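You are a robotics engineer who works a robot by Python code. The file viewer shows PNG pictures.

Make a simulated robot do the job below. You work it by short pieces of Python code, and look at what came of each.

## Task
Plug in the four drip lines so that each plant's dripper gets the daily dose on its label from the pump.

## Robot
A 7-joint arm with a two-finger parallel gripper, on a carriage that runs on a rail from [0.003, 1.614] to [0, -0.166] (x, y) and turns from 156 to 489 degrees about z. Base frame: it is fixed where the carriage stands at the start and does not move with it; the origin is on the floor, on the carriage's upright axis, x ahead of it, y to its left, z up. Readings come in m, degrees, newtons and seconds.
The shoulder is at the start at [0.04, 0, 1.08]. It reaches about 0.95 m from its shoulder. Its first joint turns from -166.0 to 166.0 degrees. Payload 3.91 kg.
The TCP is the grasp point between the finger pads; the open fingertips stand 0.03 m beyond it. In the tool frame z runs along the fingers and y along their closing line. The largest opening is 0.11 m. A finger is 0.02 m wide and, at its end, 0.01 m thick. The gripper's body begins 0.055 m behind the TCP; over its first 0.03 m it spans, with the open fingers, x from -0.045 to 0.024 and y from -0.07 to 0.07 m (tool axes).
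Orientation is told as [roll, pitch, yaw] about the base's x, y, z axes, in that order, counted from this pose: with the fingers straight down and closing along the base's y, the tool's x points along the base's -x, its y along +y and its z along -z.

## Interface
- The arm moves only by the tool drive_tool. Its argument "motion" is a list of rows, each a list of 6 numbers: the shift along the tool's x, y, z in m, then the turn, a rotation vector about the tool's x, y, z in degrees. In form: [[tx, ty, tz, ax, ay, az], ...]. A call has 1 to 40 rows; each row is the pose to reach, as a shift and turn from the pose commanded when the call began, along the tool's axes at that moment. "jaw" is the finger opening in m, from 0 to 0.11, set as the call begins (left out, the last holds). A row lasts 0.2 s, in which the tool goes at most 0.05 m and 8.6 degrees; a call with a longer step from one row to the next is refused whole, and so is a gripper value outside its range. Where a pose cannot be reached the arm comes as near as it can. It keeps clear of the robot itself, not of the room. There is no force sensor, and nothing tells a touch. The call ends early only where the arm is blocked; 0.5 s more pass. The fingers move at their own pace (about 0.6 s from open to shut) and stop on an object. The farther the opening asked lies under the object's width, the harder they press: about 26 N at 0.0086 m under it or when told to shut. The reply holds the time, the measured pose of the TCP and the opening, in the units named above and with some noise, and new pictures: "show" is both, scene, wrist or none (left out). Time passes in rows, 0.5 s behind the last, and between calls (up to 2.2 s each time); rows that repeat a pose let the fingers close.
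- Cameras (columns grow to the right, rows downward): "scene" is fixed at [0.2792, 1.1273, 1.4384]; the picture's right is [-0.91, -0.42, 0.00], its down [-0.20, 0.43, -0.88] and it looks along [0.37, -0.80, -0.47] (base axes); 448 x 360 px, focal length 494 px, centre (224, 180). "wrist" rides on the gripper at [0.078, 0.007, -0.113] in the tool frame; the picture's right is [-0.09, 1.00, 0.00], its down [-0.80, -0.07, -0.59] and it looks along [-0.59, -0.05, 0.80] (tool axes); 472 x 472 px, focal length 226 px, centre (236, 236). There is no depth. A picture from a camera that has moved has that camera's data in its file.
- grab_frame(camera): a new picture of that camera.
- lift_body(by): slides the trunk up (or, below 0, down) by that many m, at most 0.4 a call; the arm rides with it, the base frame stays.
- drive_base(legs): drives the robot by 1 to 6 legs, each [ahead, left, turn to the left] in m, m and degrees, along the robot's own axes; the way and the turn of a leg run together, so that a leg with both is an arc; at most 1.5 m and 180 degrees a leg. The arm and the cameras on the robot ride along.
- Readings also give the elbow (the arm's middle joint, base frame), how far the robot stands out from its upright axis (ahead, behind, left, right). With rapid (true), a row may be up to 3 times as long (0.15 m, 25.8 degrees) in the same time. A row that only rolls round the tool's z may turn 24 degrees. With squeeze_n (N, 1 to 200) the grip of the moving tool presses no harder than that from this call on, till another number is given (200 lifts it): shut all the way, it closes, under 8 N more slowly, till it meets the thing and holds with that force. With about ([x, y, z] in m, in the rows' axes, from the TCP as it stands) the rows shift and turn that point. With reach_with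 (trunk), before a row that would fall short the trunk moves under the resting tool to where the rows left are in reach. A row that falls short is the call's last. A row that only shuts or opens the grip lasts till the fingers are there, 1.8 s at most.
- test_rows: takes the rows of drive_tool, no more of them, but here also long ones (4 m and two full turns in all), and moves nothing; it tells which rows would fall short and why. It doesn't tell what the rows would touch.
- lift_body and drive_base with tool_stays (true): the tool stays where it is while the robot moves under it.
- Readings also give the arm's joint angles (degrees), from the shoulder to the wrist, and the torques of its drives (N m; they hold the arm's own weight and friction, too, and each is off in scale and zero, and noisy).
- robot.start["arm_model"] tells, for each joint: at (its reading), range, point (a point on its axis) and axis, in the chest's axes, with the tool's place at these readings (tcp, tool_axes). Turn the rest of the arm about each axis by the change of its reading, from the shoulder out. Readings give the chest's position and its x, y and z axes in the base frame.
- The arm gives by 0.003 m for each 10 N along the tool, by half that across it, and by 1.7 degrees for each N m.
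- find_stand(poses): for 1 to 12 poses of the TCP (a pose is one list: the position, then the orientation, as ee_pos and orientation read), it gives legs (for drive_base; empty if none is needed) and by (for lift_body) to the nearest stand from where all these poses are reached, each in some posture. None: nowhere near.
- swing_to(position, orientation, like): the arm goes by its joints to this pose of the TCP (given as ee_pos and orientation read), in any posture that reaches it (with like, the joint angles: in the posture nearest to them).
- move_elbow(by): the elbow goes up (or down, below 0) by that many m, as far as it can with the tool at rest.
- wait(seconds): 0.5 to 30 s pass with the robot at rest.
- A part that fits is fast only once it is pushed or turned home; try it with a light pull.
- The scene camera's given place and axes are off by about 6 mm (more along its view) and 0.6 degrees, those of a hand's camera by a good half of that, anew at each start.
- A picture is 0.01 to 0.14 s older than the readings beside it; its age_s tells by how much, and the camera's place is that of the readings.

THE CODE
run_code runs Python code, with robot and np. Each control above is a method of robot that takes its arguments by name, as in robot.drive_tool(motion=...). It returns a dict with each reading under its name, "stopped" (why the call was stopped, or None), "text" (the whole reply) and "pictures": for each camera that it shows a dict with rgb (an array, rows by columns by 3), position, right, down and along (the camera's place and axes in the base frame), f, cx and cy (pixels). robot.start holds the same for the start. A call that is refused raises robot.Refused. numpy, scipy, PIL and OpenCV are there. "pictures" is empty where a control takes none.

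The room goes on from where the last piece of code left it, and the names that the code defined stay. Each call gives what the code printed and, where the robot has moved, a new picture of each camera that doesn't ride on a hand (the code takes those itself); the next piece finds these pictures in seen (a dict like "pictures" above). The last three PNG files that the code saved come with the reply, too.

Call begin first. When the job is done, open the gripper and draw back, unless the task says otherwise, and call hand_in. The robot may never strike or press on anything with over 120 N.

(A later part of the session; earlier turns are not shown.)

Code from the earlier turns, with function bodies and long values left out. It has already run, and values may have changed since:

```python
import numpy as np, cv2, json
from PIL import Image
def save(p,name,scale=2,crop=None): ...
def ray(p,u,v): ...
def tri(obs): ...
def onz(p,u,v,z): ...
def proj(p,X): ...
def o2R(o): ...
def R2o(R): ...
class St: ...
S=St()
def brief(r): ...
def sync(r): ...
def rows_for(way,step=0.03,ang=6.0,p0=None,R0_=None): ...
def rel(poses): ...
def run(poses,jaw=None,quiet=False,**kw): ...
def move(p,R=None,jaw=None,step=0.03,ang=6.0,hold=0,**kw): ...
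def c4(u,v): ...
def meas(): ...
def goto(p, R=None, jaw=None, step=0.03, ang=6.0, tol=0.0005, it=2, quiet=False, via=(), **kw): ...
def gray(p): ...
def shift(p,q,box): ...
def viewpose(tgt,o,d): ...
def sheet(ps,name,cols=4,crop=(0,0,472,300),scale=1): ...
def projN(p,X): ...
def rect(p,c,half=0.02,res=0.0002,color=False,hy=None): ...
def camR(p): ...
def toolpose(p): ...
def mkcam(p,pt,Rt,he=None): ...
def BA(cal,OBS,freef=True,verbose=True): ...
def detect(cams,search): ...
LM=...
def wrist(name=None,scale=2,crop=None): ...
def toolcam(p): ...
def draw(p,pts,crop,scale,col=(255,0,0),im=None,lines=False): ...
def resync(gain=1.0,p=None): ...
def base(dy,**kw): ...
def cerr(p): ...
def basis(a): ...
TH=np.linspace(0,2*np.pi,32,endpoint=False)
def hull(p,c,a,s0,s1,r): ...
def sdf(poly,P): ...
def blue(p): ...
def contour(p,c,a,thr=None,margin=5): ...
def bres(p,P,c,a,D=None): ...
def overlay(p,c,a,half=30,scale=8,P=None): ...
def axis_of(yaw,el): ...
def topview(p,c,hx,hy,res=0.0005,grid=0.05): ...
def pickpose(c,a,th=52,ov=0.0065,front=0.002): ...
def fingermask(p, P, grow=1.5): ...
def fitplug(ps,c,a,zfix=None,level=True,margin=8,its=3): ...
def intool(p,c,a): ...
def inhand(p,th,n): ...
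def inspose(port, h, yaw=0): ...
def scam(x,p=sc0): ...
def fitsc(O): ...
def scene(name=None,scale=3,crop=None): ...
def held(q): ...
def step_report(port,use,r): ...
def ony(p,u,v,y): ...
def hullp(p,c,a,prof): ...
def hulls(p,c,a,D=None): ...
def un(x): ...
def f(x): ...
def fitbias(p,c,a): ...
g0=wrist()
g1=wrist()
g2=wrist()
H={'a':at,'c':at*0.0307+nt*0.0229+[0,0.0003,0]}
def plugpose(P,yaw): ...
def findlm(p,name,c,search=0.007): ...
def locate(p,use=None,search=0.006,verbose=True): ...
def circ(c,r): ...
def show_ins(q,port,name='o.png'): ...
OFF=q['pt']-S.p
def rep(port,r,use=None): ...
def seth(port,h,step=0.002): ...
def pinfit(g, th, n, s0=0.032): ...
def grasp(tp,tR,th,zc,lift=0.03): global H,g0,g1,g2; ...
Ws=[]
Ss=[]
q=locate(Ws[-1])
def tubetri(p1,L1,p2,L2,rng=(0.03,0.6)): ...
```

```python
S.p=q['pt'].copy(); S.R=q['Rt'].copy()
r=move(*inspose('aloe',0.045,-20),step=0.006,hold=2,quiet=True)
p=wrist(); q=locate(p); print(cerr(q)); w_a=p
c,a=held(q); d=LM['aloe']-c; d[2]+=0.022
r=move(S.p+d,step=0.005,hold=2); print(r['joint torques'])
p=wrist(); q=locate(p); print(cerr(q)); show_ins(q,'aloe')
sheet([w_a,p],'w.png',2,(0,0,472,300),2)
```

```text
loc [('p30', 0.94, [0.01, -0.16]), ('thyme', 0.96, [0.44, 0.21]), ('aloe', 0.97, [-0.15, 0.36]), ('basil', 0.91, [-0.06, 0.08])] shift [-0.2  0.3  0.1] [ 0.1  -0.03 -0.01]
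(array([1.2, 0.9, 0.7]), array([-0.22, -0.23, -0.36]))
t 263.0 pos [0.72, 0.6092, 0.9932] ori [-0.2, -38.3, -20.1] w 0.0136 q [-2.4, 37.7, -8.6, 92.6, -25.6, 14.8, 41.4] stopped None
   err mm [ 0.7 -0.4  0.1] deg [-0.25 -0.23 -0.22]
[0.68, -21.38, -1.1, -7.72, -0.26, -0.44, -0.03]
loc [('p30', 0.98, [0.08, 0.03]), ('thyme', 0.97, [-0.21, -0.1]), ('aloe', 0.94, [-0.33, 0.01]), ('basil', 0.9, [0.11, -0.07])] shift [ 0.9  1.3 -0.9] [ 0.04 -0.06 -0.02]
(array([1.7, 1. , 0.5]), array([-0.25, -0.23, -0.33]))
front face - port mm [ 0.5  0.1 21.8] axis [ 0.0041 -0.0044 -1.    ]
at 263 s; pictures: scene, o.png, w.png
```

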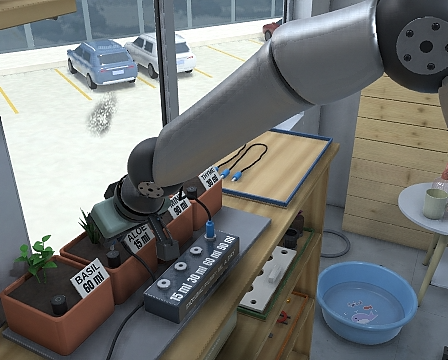

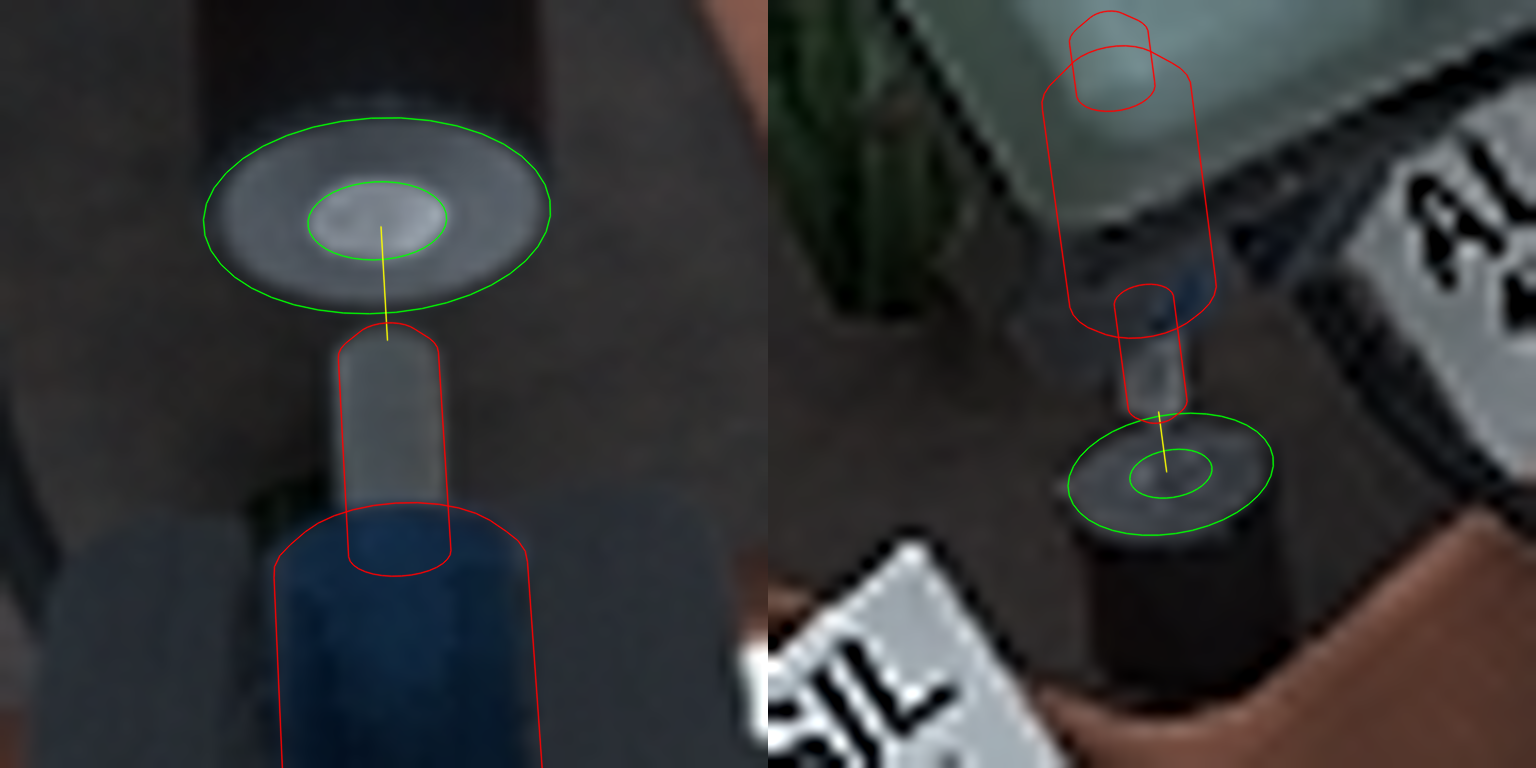

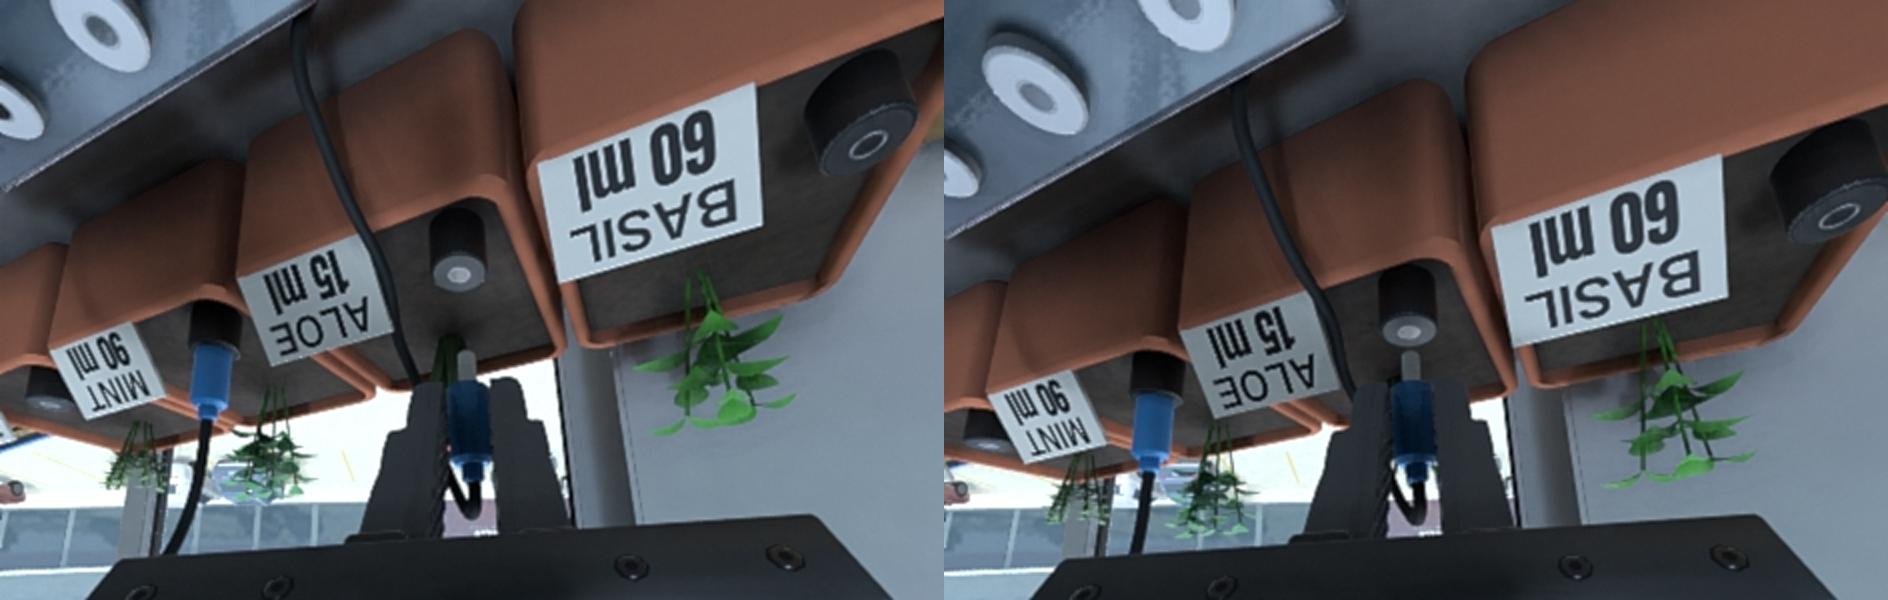

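```python
def insert(port,q,use,dxy=(0,0),hs=(0.015,0.012,0.009,0.006)):
    global OFF
    OFF=q['pt']-S.p
    c,a=held(q); d=LM[port]-c; d[2]=0; d[:2]+=dxy
    Q=[]
    for i,h in enumerate(hs):
        z=(S.p+OFF+S.R@H['c']-LM[port])[2]
        r=move(S.p+(d if i==0 else 0)+np.array([0,0,h-z]),quiet=True,step=0.002,hold=1); Q.append(rep(port,r,use))
        if r['stopped'] or (Q[-1]['lag']>0.0035 and Q[-1]['h']>0.0095): print('NOT GOING IN'); return Q,False
    return Q,True
def home(port,use,hs=(0.003,0.0,-0.002,-0.004,-0.006,-0.008)):
    Q=[]
    for h in hs:
        r=seth(port,h); Q.append(rep(port,r,use))
        if r['stopped'] or Q[-1]['lag']>0.008: break
    return Q
use=['p30','p60','thyme','basil']
Q,ok=insert('aloe',q,use)
if ok: Q+=home('aloe',use)
sheet(Q,'g.png',5,(190,145,270,245),4.7)
```

```text
cmd h 15.0 | face-port [-0.6 -0.3 14.9] lag -0.1 lm 3 tq [-0.11, -20.61, -1.28, -7.84] 0.0136 None
cmd h 12.0 | face-port [-1.3  0.1 12.5] lag 0.5 lm 3 tq [0.86, -19.31, -1.29, -6.55] 0.0136 None
cmd h 9.0 | face-port [-0.4  0.4  9.9] lag 0.9 lm 3 tq [1.05, -18.78, -1.36, -6.11] 0.0136 None
cmd h 6.0 | face-port [-0.3  0.1  6.8] lag 0.8 lm 2 tq [1.27, -18.34, -1.5, -5.45] 0.0136 None
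cmd h 3.0 | face-port [-0.3  0.   5.2] lag 2.2 lm 2 tq [1.67, -16.31, -2.58, -4.63] 0.0136 None
cmd h 0.0 | face-port [-0.5  0.6  4. ] lag 4.0 lm 2 tq [0.97, -15.66, -2.29, -3.74] 0.0136 None
cmd h -2.0 | face-port [-0.4  0.3  3.6] lag 5.6 lm 2 tq [0.29, -13.54, -0.78, -2.32] 0.0136 None
cmd h -4.0 | face-port [-0.4  0.4  0.2] lag 4.2 lm 2 tq [0.67, -14.71, -1.01, -3.36] 0.0136 None
cmd h -6.0 | face-port [-0.3  0.3 -0.4] lag 5.6 lm 2 tq [0.4, -13.43, -1.05, -2.91] 0.0136 None
cmd h -8.0 | face-port [ 0.1 -0.8 -1.5] lag 6.5 lm 1 tq [0.88, -11.69, -0.97, -1.31] 0.0136 None
at 271 s; pictures: scene, g.png
```

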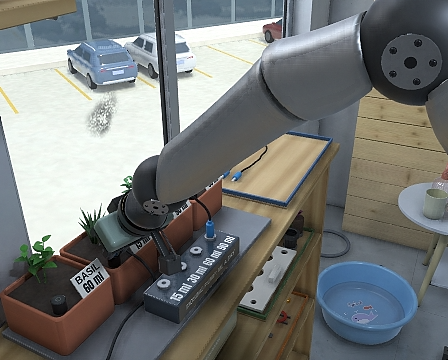

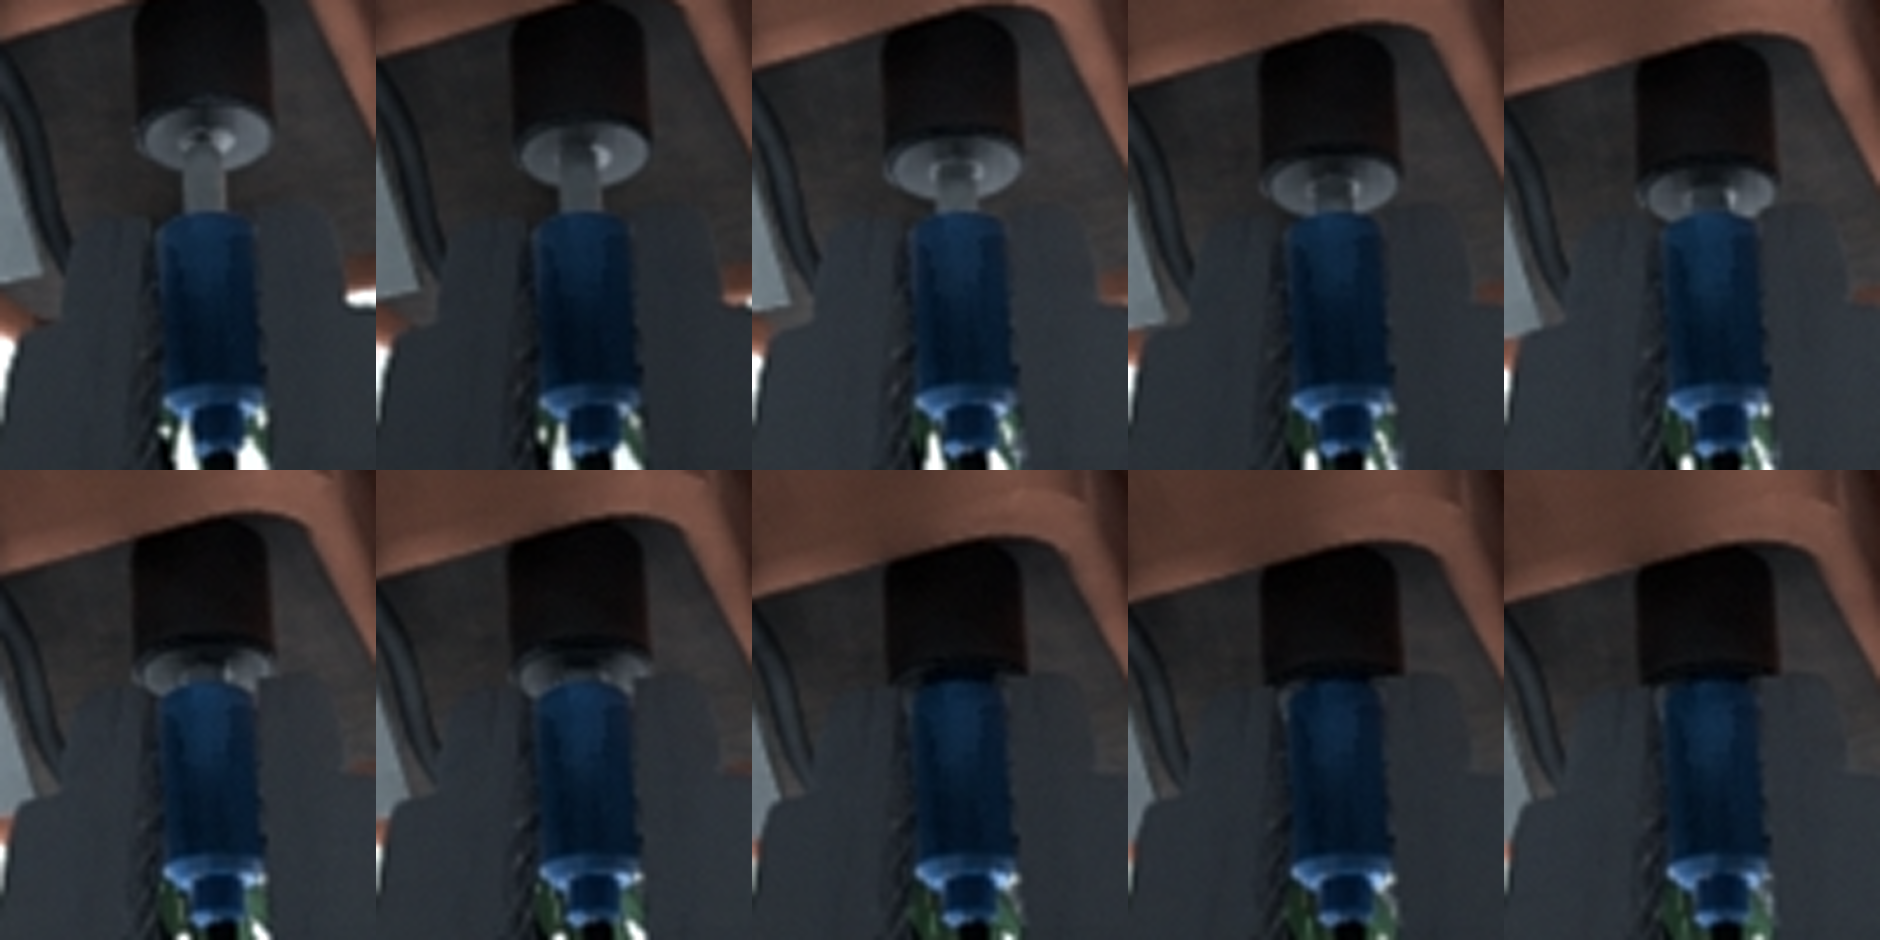

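```python
def pulltest(port,use,first):
    Q=[first]
    for h in (0.0025,-0.006,-0.0005):
        r=seth(port,h); Q.append(rep(port,r,use))
    sheet(Q,'g.png',4,(200,145,270,245),5); return Q
def release(jaw=0.022,steps=((0.03,0.02),(0.06,0.04))):
    run([(S.p,S.R)]*3,jaw=jaw,quiet=True)
    back=-S.R[:,2]*[1,1,0]; back/=np.linalg.norm(back)
    for b,u in steps: r=move(S.p+back*b+[0,0,u],step=0.008,quiet=True)
    return r
pulltest('aloe',use,Q[-1]); release()
a1=wrist()
r=move([0.58,0.74,1.09],o2R([0,-15,-10]),jaw=0.11,step=0.015,quiet=True)
r=move([0.62,0.80,1.07],o2R([0,0,0]),step=0.015,hold=2)
b1=wrist(); sheet([a1,b1],'w.png',2,(0,0,472,300),2)
Image.fromarray(topview(b1,[0.68,0.80,0.8495],0.16,0.25,res=0.0005)).save('top.png')
```

```text
cmd h 2.5 | face-port [-0.2  0.2 -0.5] lag -3.0 lm 2 tq [1.46, -21.96, -2.57, -7.19] 0.0136 None
cmd h -6.0 | face-port [-0.2 -0.  -0.5] lag 5.5 lm 2 tq [1.29, -13.74, -1.35, -2.52] 0.0135 None
cmd h -0.5 | face-port [-0.2  0.  -0.6] lag -0.1 lm 2 tq [1.94, -20.79, -2.27, -7.12] 0.0135 None
t 283.3 pos [0.6216, 0.8017, 1.0698] ori [0.0, -0.3, -0.2] w 0.11 q [-4.0, 34.2, 10.4, 78.0, -6.5, 68.2, 16.3] stopped None
   err mm [ 1.6  1.7 -0.2] deg [-0.  -0.3 -0.2]
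at 283 s; pictures: scene, g.png, w.png, top.png
```

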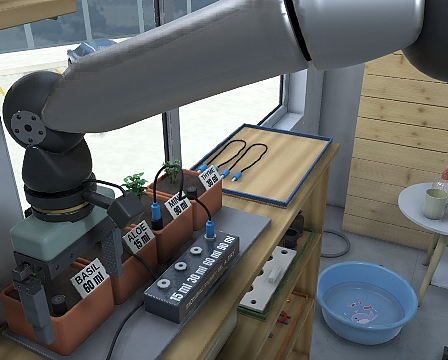

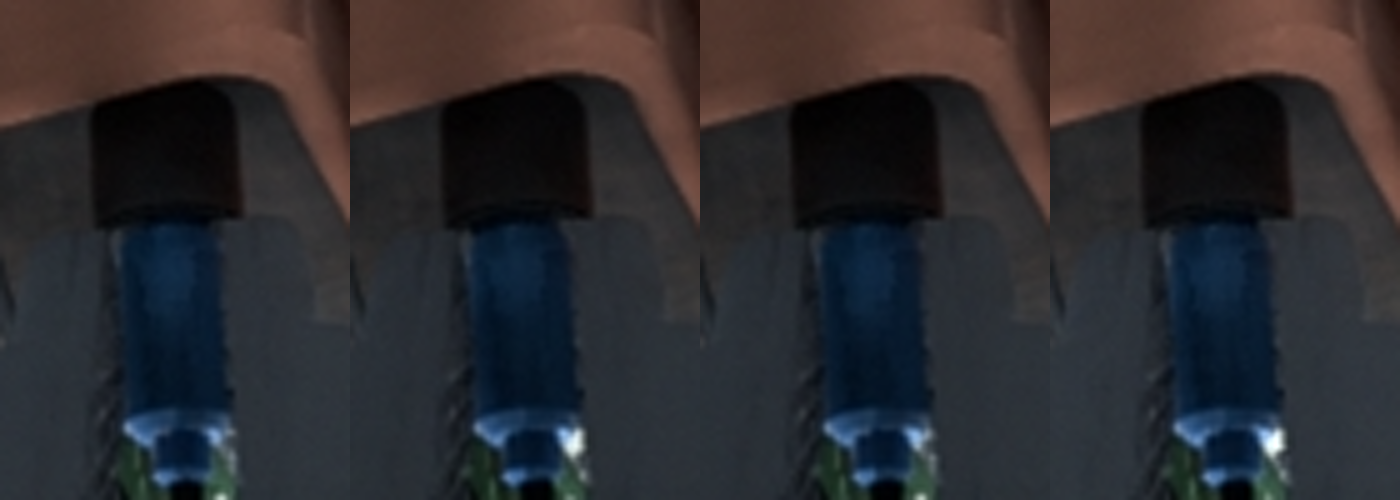

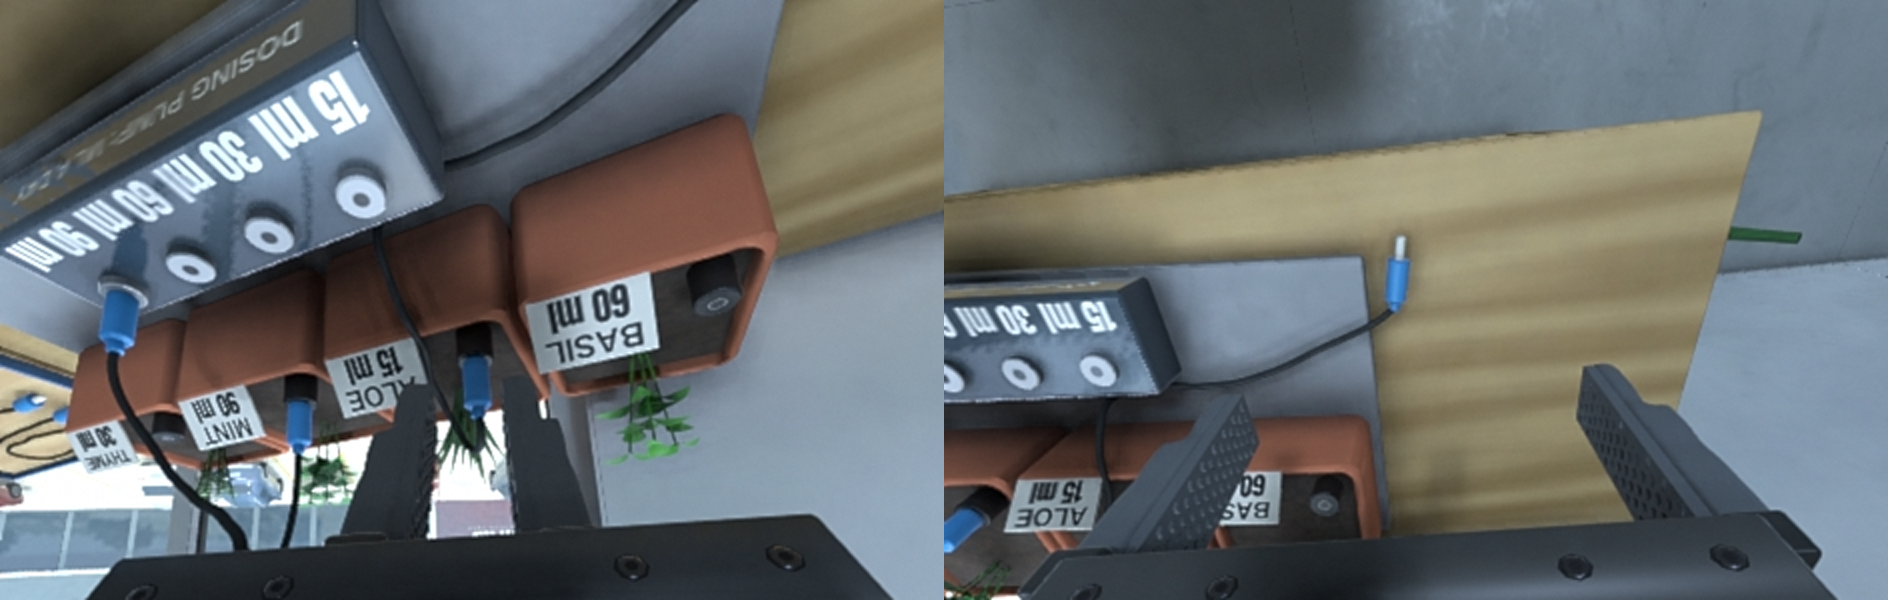

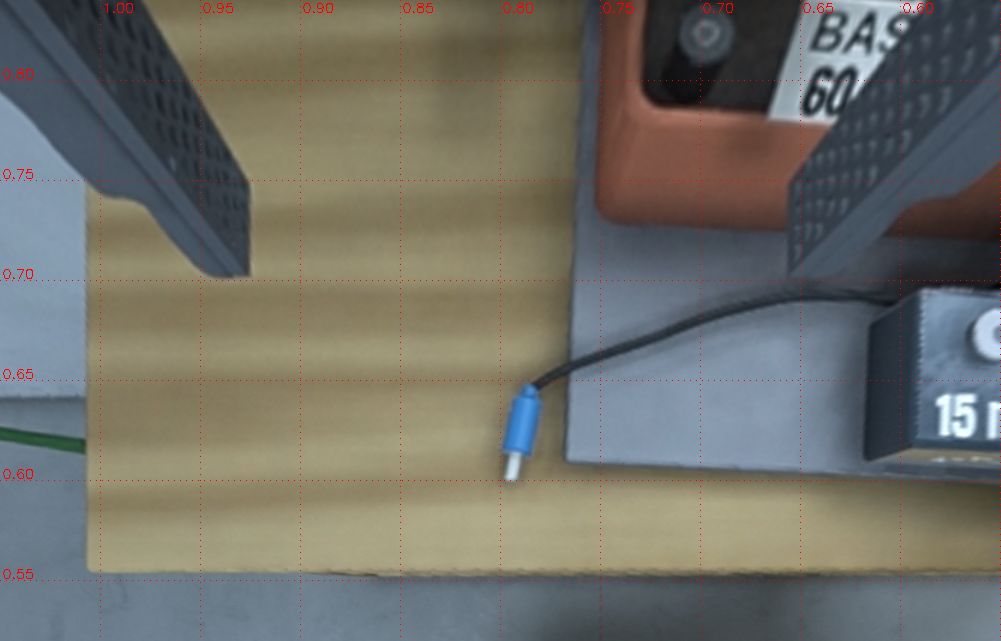

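```python
U=np.array([0.0467,0.9989,0]); Vv=np.array([0.9989,-0.0467,0])
BOX={}
def addbox(n,o,v,u,z): BOX[n]=(np.array([o[0],o[1],0]),np.array([v[0],u[0],z[0]]),np.array([v[1],u[1],z[1]]))
for n in ('thyme','mint','aloe','basil'):
    addbox(n+' pot',LM[n],(-0.022,0.115),(-0.097,0.026),(0.85,0.926)); addbox(n+' label',LM[n],(-0.021,0.003),(-0.09,-0.028),(0.926,0.958))
    addbox(n+' dripper',LM[n],(-0.0105,0.0105),(-0.0105,0.0105),(0.9,0.9407)); addbox(n+' plant',LM[n],(0.03,0.10),(-0.075,0.0),(0.92,1.005))
addbox('pump',LM['p90'],(-0.046,0.022),(-0.036,0.192),(0.85,0.893))
addbox('mat',LM['p90'],(-0.056,0.21),(-0.175,0.332),(0.84,0.852))
def plugged(n): addbox(n+' plug',LM[n],(-0.0075,0.0075),(-0.0075,0.0075),(LM[n][2],LM[n][2]+0.034))
for n in ('p90','mint','aloe'): plugged(n)
def boxpts(x,y,z,d=0.005):
    g=np.stack(np.meshgrid(*[np.linspace(a,b,max(2,int((b-a)/d)+1)) for a,b in (x,y,z)],indexing='ij'),-1); m=np.zeros(g.shape[:3],bool)
    m[[0,-1]]=1;m[:,[0,-1]]=1;m[:,:,[0,-1]]=1; return g[m]
def handpts(w):
    P={'finger':np.vstack([boxpts((-.01,.01),sorted((s*w/2,s*(w/2+t))),z,0.003) for s in(-1,1) for t,z in((0.011,(0.008,0.03)),(0.016,(-0.055,0.008)))]),
       'body':boxpts((-0.027,0.026),(-0.072,0.072),(-0.10,-0.055)),'box':boxpts((-0.047,-0.02),(-0.028,0.028),(-0.095,-0.06)),
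       'cam':boxpts((0.06,0.102),(-0.015,0.03),(-0.155,-0.10)),
       'wrist':np.array([[0.045*np.cos(t),0.045*np.sin(t),z] for t in TH for z in np.arange(-0.25,-0.095,0.01)])}
    return P
def clearance(p,R,w=0.022,top=4):
    out=[]
    for k,P in handpts(w).items():
        X=p+P@R.T
        for n,(o,lo,hi) in BOX.items():
            Y=np.stack([(X-o)@Vv,(X-o)@U,X[:,2]],1); d=np.linalg.norm(np.maximum(0,np.maximum(lo-Y,Y-hi)),axis=1).min(); out.append((round(float(d)*1000,1),k,n))
    return sorted(out)[:top]
r=move([0.63,0.80,0.96],o2R([0,0,0]),quiet=True); b2=wrist()
r=move([0.625,0.83,0.92],o2R([0,-30,-80]),quiet=True); b3=wrist()
c,a,e,Ps=fitplug([b1,b2,b3],[0.613,0.792,0.8495],[-0.98,0.17,0],None,level=False); print(c,a,e,np.degrees(np.arctan2(a[1],a[0])))
cB,aB=c,a
Image.fromarray(np.hstack([overlay(p,c,a,40,7,P) for p,P in zip([b1,b2,b3],Ps)])).save('o.png'); save(b3,'w.png',3,(0,0,472,300))
for th in (20,25,30,35):
    tp,tR=pickpose(cB,aB*[1,1,0],th); print(th,tp,clearance(tp,tR))
```

```text
[0.613  0.792  0.8483] [-0.976   0.2176  0.0031] 0.25548371417976784 167.4310190137774
20 [0.6341 0.7873 0.8734] [(0.0, 'finger', 'mat'), (25.1, 'box', 'basil pot'), (33.2, 'wrist', 'basil pot'), (33.6, 'box', 'basil dripper')]
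25 [0.6361 0.7868 0.8733] [(0.0, 'finger', 'mat'), (15.8, 'box', 'basil pot'), (22.5, 'wrist', 'basil pot'), (24.9, 'box', 'basil dripper')]
30 [0.638  0.7864 0.8728] [(0.0, 'finger', 'mat'), (6.3, 'box', 'basil pot'), (12.1, 'wrist', 'basil pot'), (17.6, 'box', 'basil dripper')]
35 [0.6397 0.7861 0.8721] [(0.0, 'box', 'basil pot'), (0.0, 'finger', 'mat'), (3.2, 'wrist', 'basil pot'), (6.8, 'wrist', 'basil plant')]
at 288 s; pictures: scene, o.png, w.png
```

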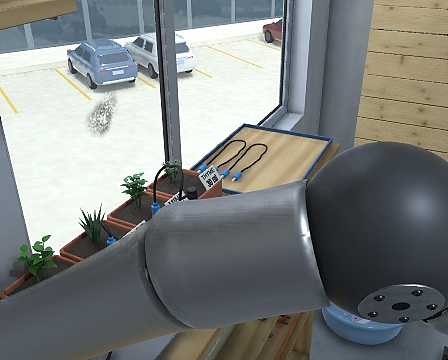

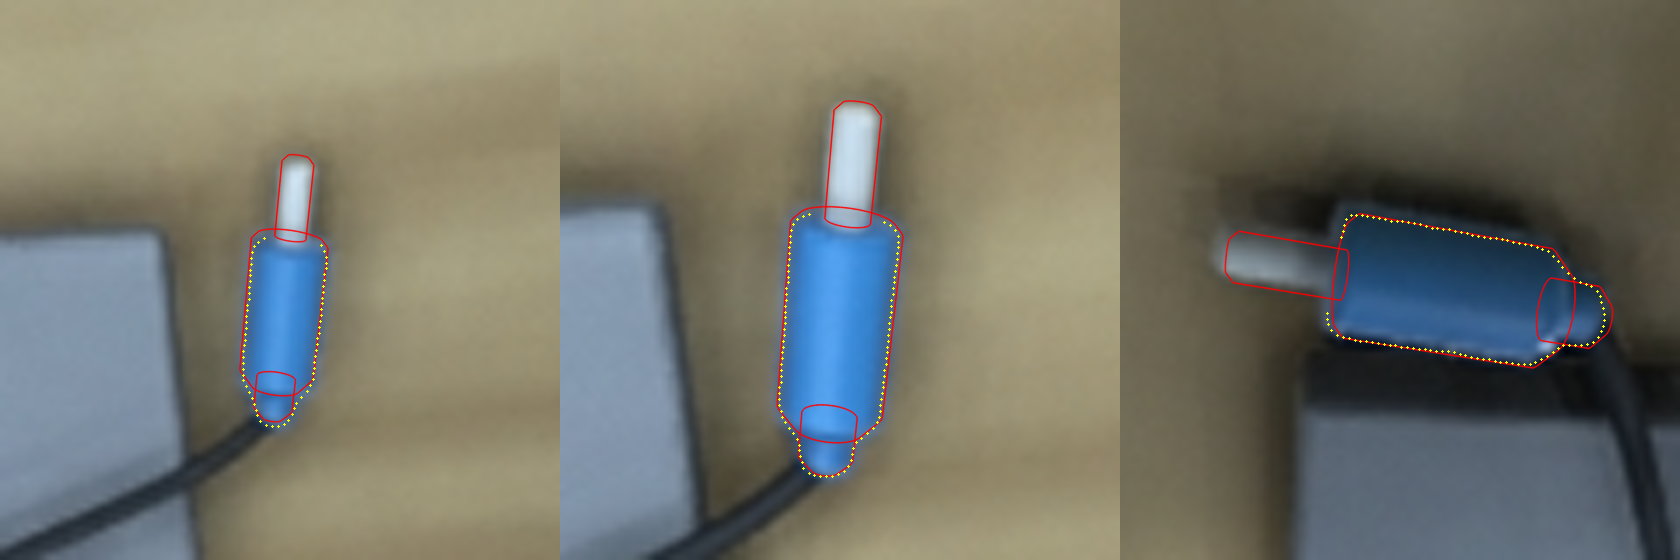

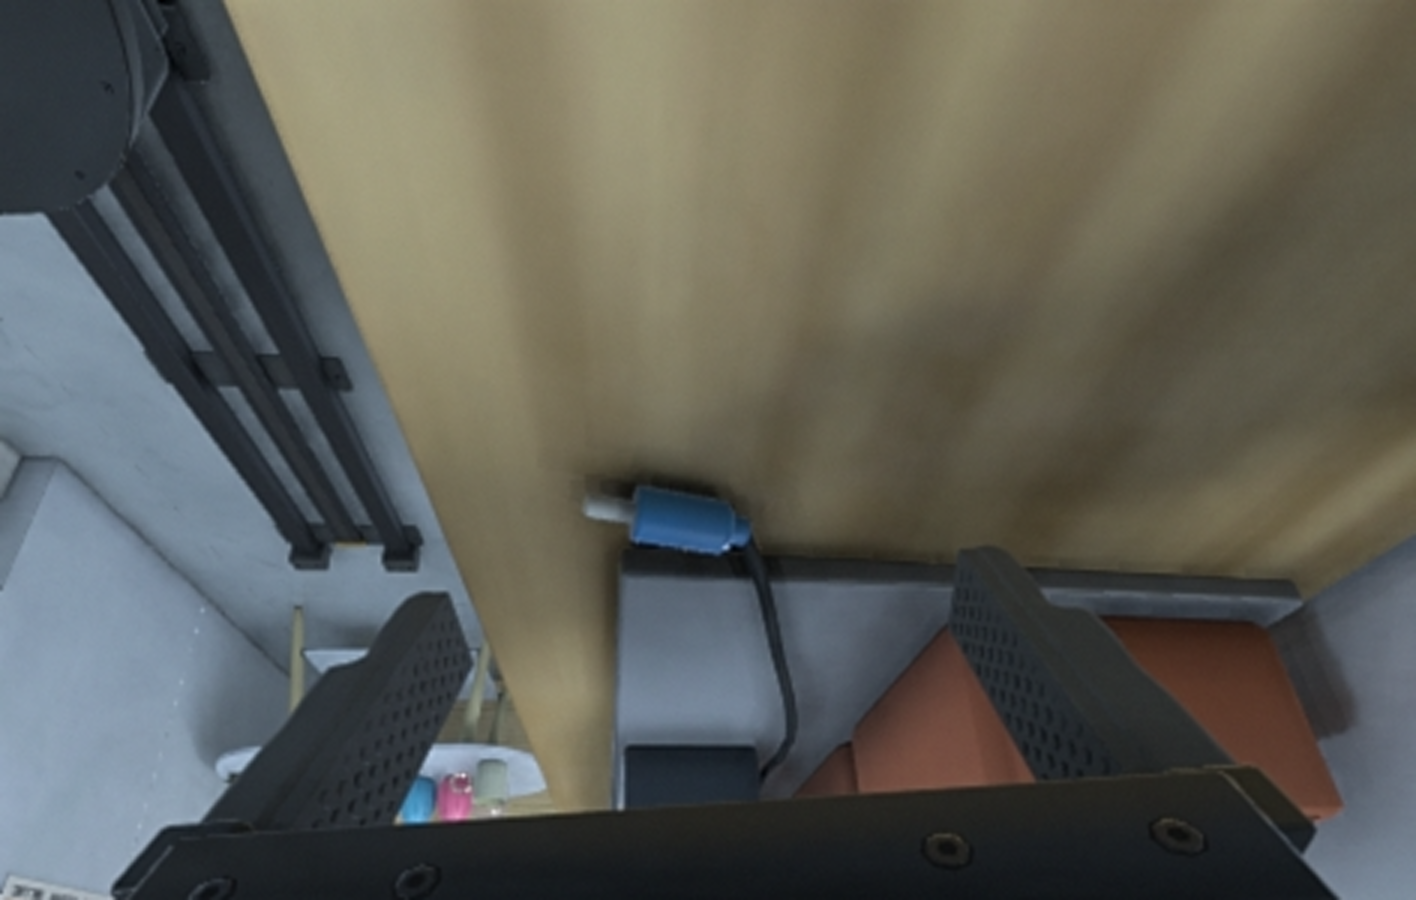

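```python
print(tri([(b1,(1361-944)/2,257/2),(b3,622/3,574/3)]))
ims=[]
for p in (b1,b2):
    ims.append(topview(p,[0.635,0.78,0.8495],0.045,0.04,res=0.0001,grid=0.01))
Image.fromarray(np.hstack(ims)).save('top.png')
print(onz(b3,622/3,550/3,0.841),onz(b3,622/3,574/3,0.85),onz(b3,900/3,563/3,0.841),onz(b3,900/3,587/3,0.85))
```

```text
(array([0.6087, 0.7672, 0.8509]), array([0.001, 0.001]))
[0.6077 0.7667 0.841 ] [0.6077 0.7664 0.85  ] [0.7019 0.7626 0.841 ] [0.7008 0.7615 0.85  ]
at 288 s; pictures: top.png
```

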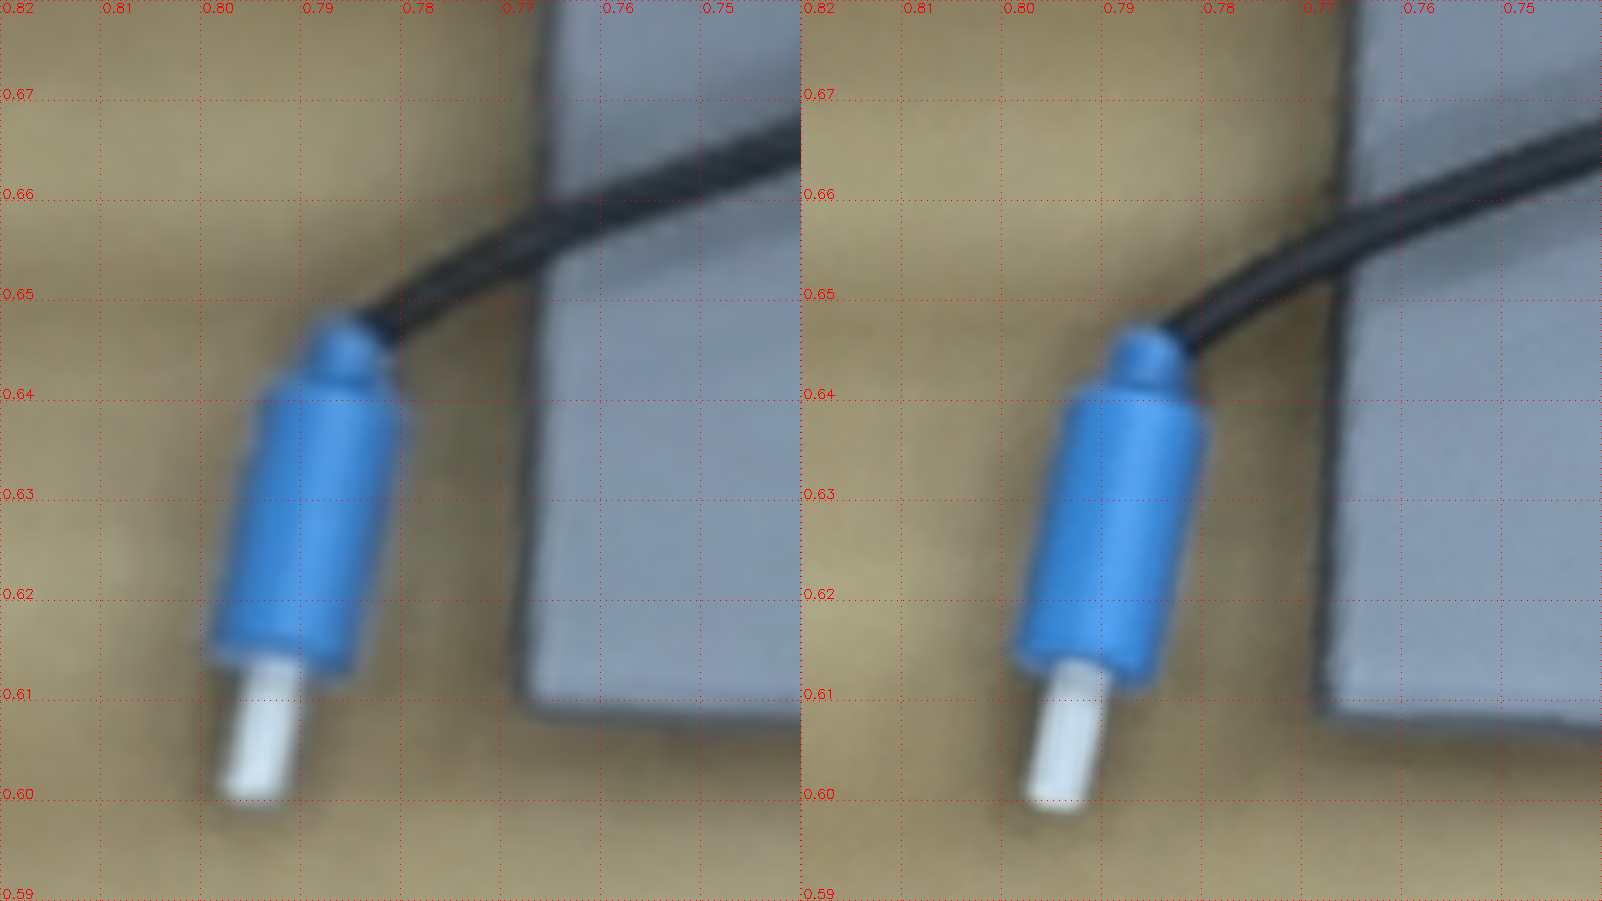

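```python
BOX['mat']=(BOX['mat'][0],BOX['mat'][1],np.array([0.21,0.3315,0.851]))
aG=axis_of(np.radians(174),0); cG=np.array([0.6125,0.7938,0.8485])
tp,tR=pickpose(cG,aG,25); print(tp,R2o(tR),clearance(tp,tR,0.024))
r=move([0.60,0.81,0.98],o2R([0,0,-30]),jaw=0.024,quiet=True)
r=move(tp+[-0.01,0,0.07],tR,quiet=True)
r=move(tp+[0,0,0.02],tR,step=0.012,hold=1)
p=wrist(); print(cerr(p))
c,a,e,Ps=fitplug([p],cB,aB*[1,1,0],0.8485); print(c,a,e,'rel',c-p['pt'],'want',cB-tp); print(fitbias(p,c,a))
im=overlay(p,c,a,70,6,Ps[0]); Image.fromarray(im).save('o.png')
```

```text
[0.6361 0.7913 0.8734] [ 0. 25. -6.] [(3.2, 'finger', 'mat'), (14.5, 'box', 'basil pot'), (25.4, 'box', 'basil dripper'), (25.5, 'wrist', 'basil pot')]
t 293.2 pos [0.638, 0.7908, 0.8919] ori [-0.1, 25.1, -6.2] w 0.0237 q [-4.1, 63.4, 7.3, 55.3, 0.1, 85.7, 16.0] stopped None
   err mm [ 1.9 -0.5 -1.5] deg [-0.08  0.11 -0.16]
(array([ 1.8, -1.5, -0.4]), array([-0.1 ,  0.12, -0.17]))
[0.6136 0.7908 0.8485] [-0.9762  0.2167  0.    ] 0.27788287409777324 rel [-0.0243  0.001  -0.0445] want [-0.0232  0.0007 -0.0251]
(array([0.6134, 0.7911, 0.8531]), np.float64(-0.5509039411657529), np.float64(0.12855909359038065))
at 293 s; pictures: scene, o.png
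```

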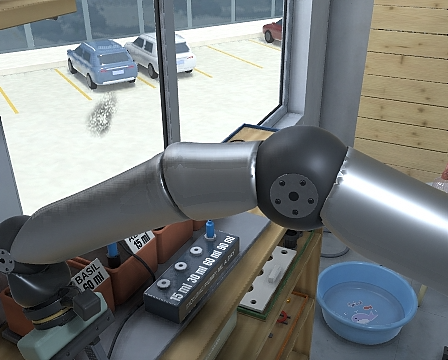

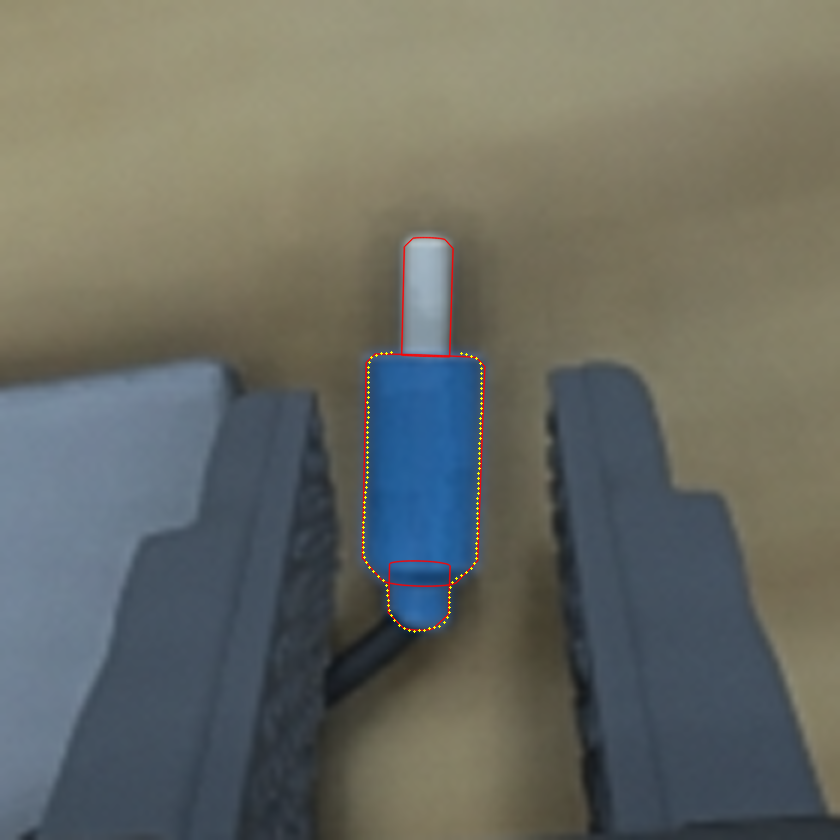

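```python
grasp(tp+[-0.0012,0.0003,0],tR,25,0.8485)
```

```text
z err [-0.1 -0.6 -0.8 -0.6] tq [0.19, -26.04, 1.04, -7.38] [0.26, -25.92, 0.69, -6.71] None
width 0.0135
n 0.025302332982805167
pin fit s,y mm [285.0943  28.2435] bias px 560.51 res 0.79
at 297 s; pictures: scene, o.png
```

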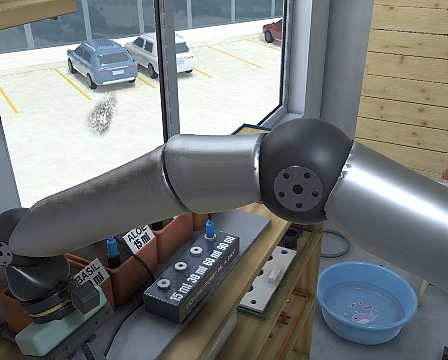

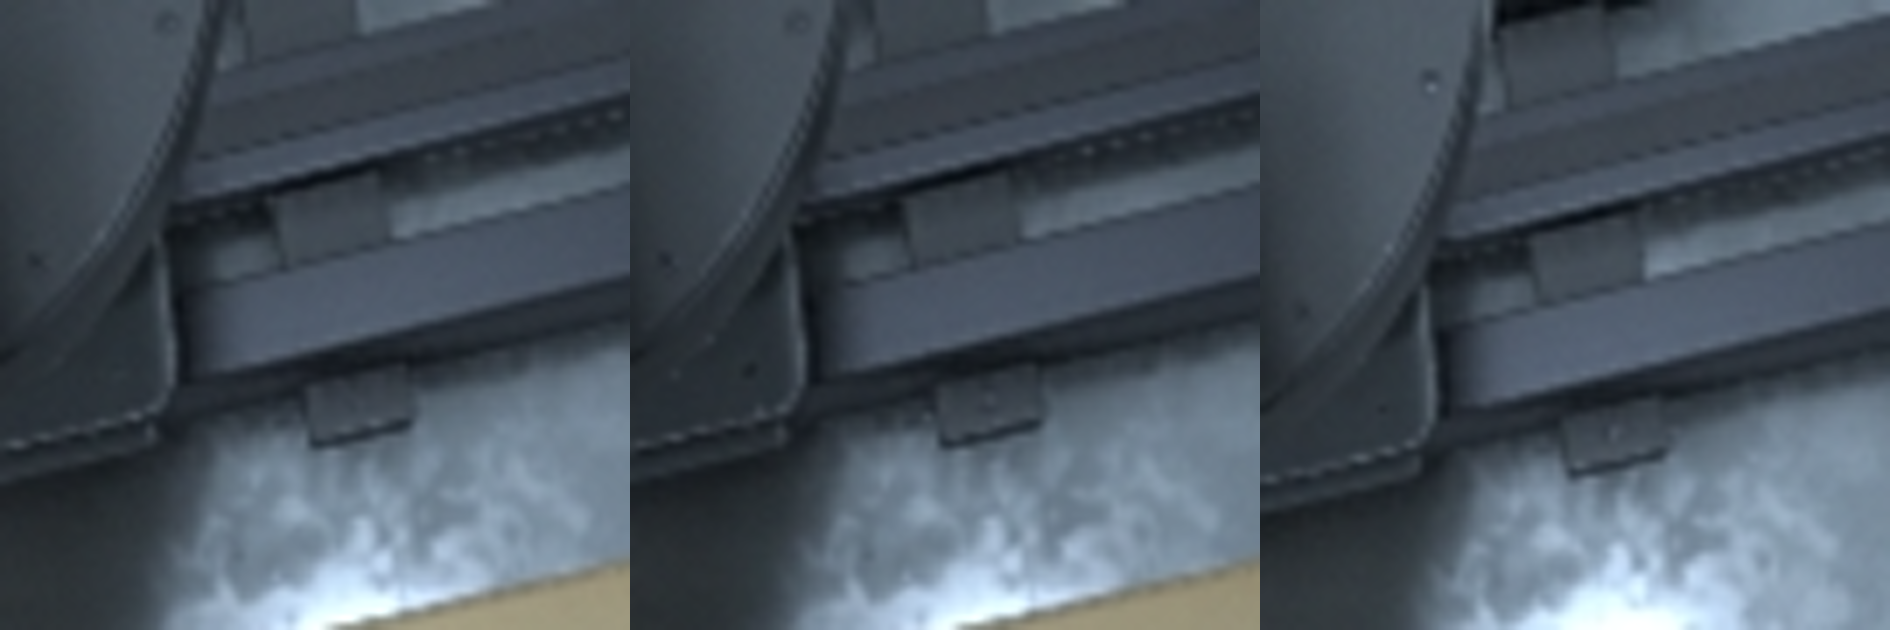

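```python
def seth_hand(th,s,n,y=0.0003,gs=None):
    global H
    c_,at,nt=inhand(g2,th,0); H={'a':at,'c':at*s+nt*n+[0,y,0]}
    Image.fromarray(np.hstack([overlay(toolcam(g),H['c'],H['a'],45,7) for g in (gs or (g0,g1,g2))])).save('o.png')
try: pinfit(g2,25,0.0253,0.0237)
except Exception as e: print(e)
seth_hand(25,0.0237,0.0253)
```

```text
pin fit s,y mm [22.1912 -0.2607] bias px -0.25 res 0.09
at 297 s; pictures: o.png
```

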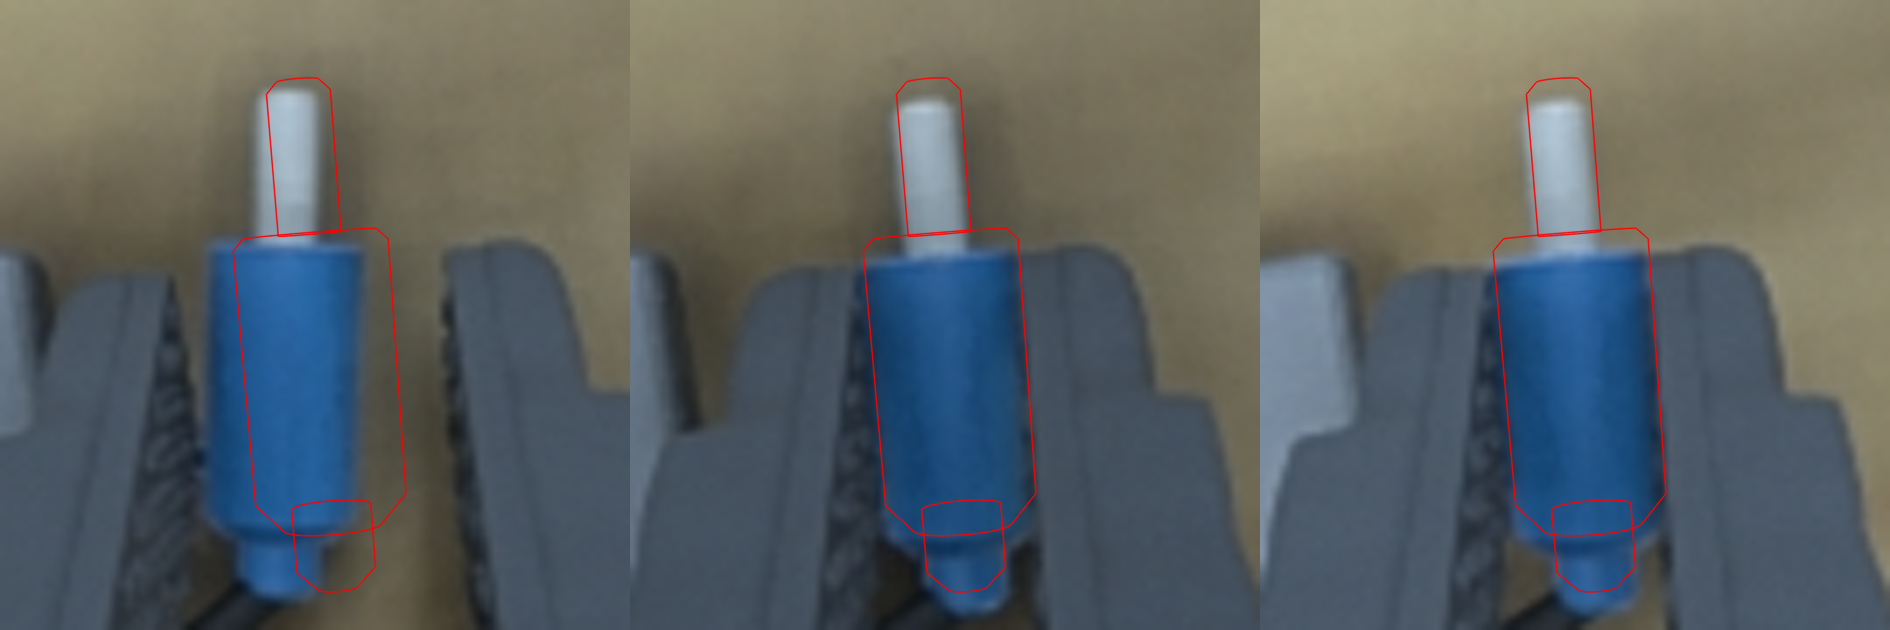

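```python
def grasp(tp,tR,th,zc,lift=0.03,s0=0.03):
    global g0,g1,g2
    zs=[]
    if S.p[2]>tp[2]+0.009:
        r=move(tp+[0,0,0.008],tR,step=0.01,hold=1,quiet=True); g=wrist(); zs+=[cerr(g)[0][2],(r['ee_pos'][2]-S.p[2])*1000]; print('tq',r['joint torques'][:4])
    r=move(tp,tR,step=0.004,hold=1,quiet=True); g0=wrist(); zs+=[cerr(g0)[0][2],(r['ee_pos'][2]-S.p[2])*1000]
    print('z err',np.round(zs,1),'tq',r['joint torques'][:4],r['stopped'])
    r=run([(S.p,S.R)]*3,jaw=0.0,quiet=True); g1=wrist(); print('width',r['width'])
    r=move(S.p+[0,0,lift],step=0.01,hold=1,quiet=True); g2=wrist(); zs+=[cerr(g2)[0][2]]
    n=tp[2]-zc+0.0005+0.0005*np.mean(zs); print('n',n)
    h=pinfit(g2,th,n,s0); s=h['c']@h['a']
    if abs(s-s0)>0.004: s=s0
    seth_hand(th,s-0.0003,n,0.0001)
pd=S.p+[-0.002,0.003,-0.03]
move(pd+[0,0,0.006],step=0.008,quiet=True); move(pd+[0,0,0.0003],step=0.003,hold=1,quiet=True)
run([(S.p,S.R)]*3,jaw=0.021,quiet=True)
grasp(pd-aG*0.003,tR,25,0.8485,s0=0.025)
```

```text
z err [-0.6 -0.4] tq [0.26, -25.81, 0.88, -7.22] None
width 0.0134
n 0.02536284685708871
pin fit s,y mm [25.2537  0.0907] bias px -0.14 res 0.17
at 303 s; pictures: scene, o.png
```

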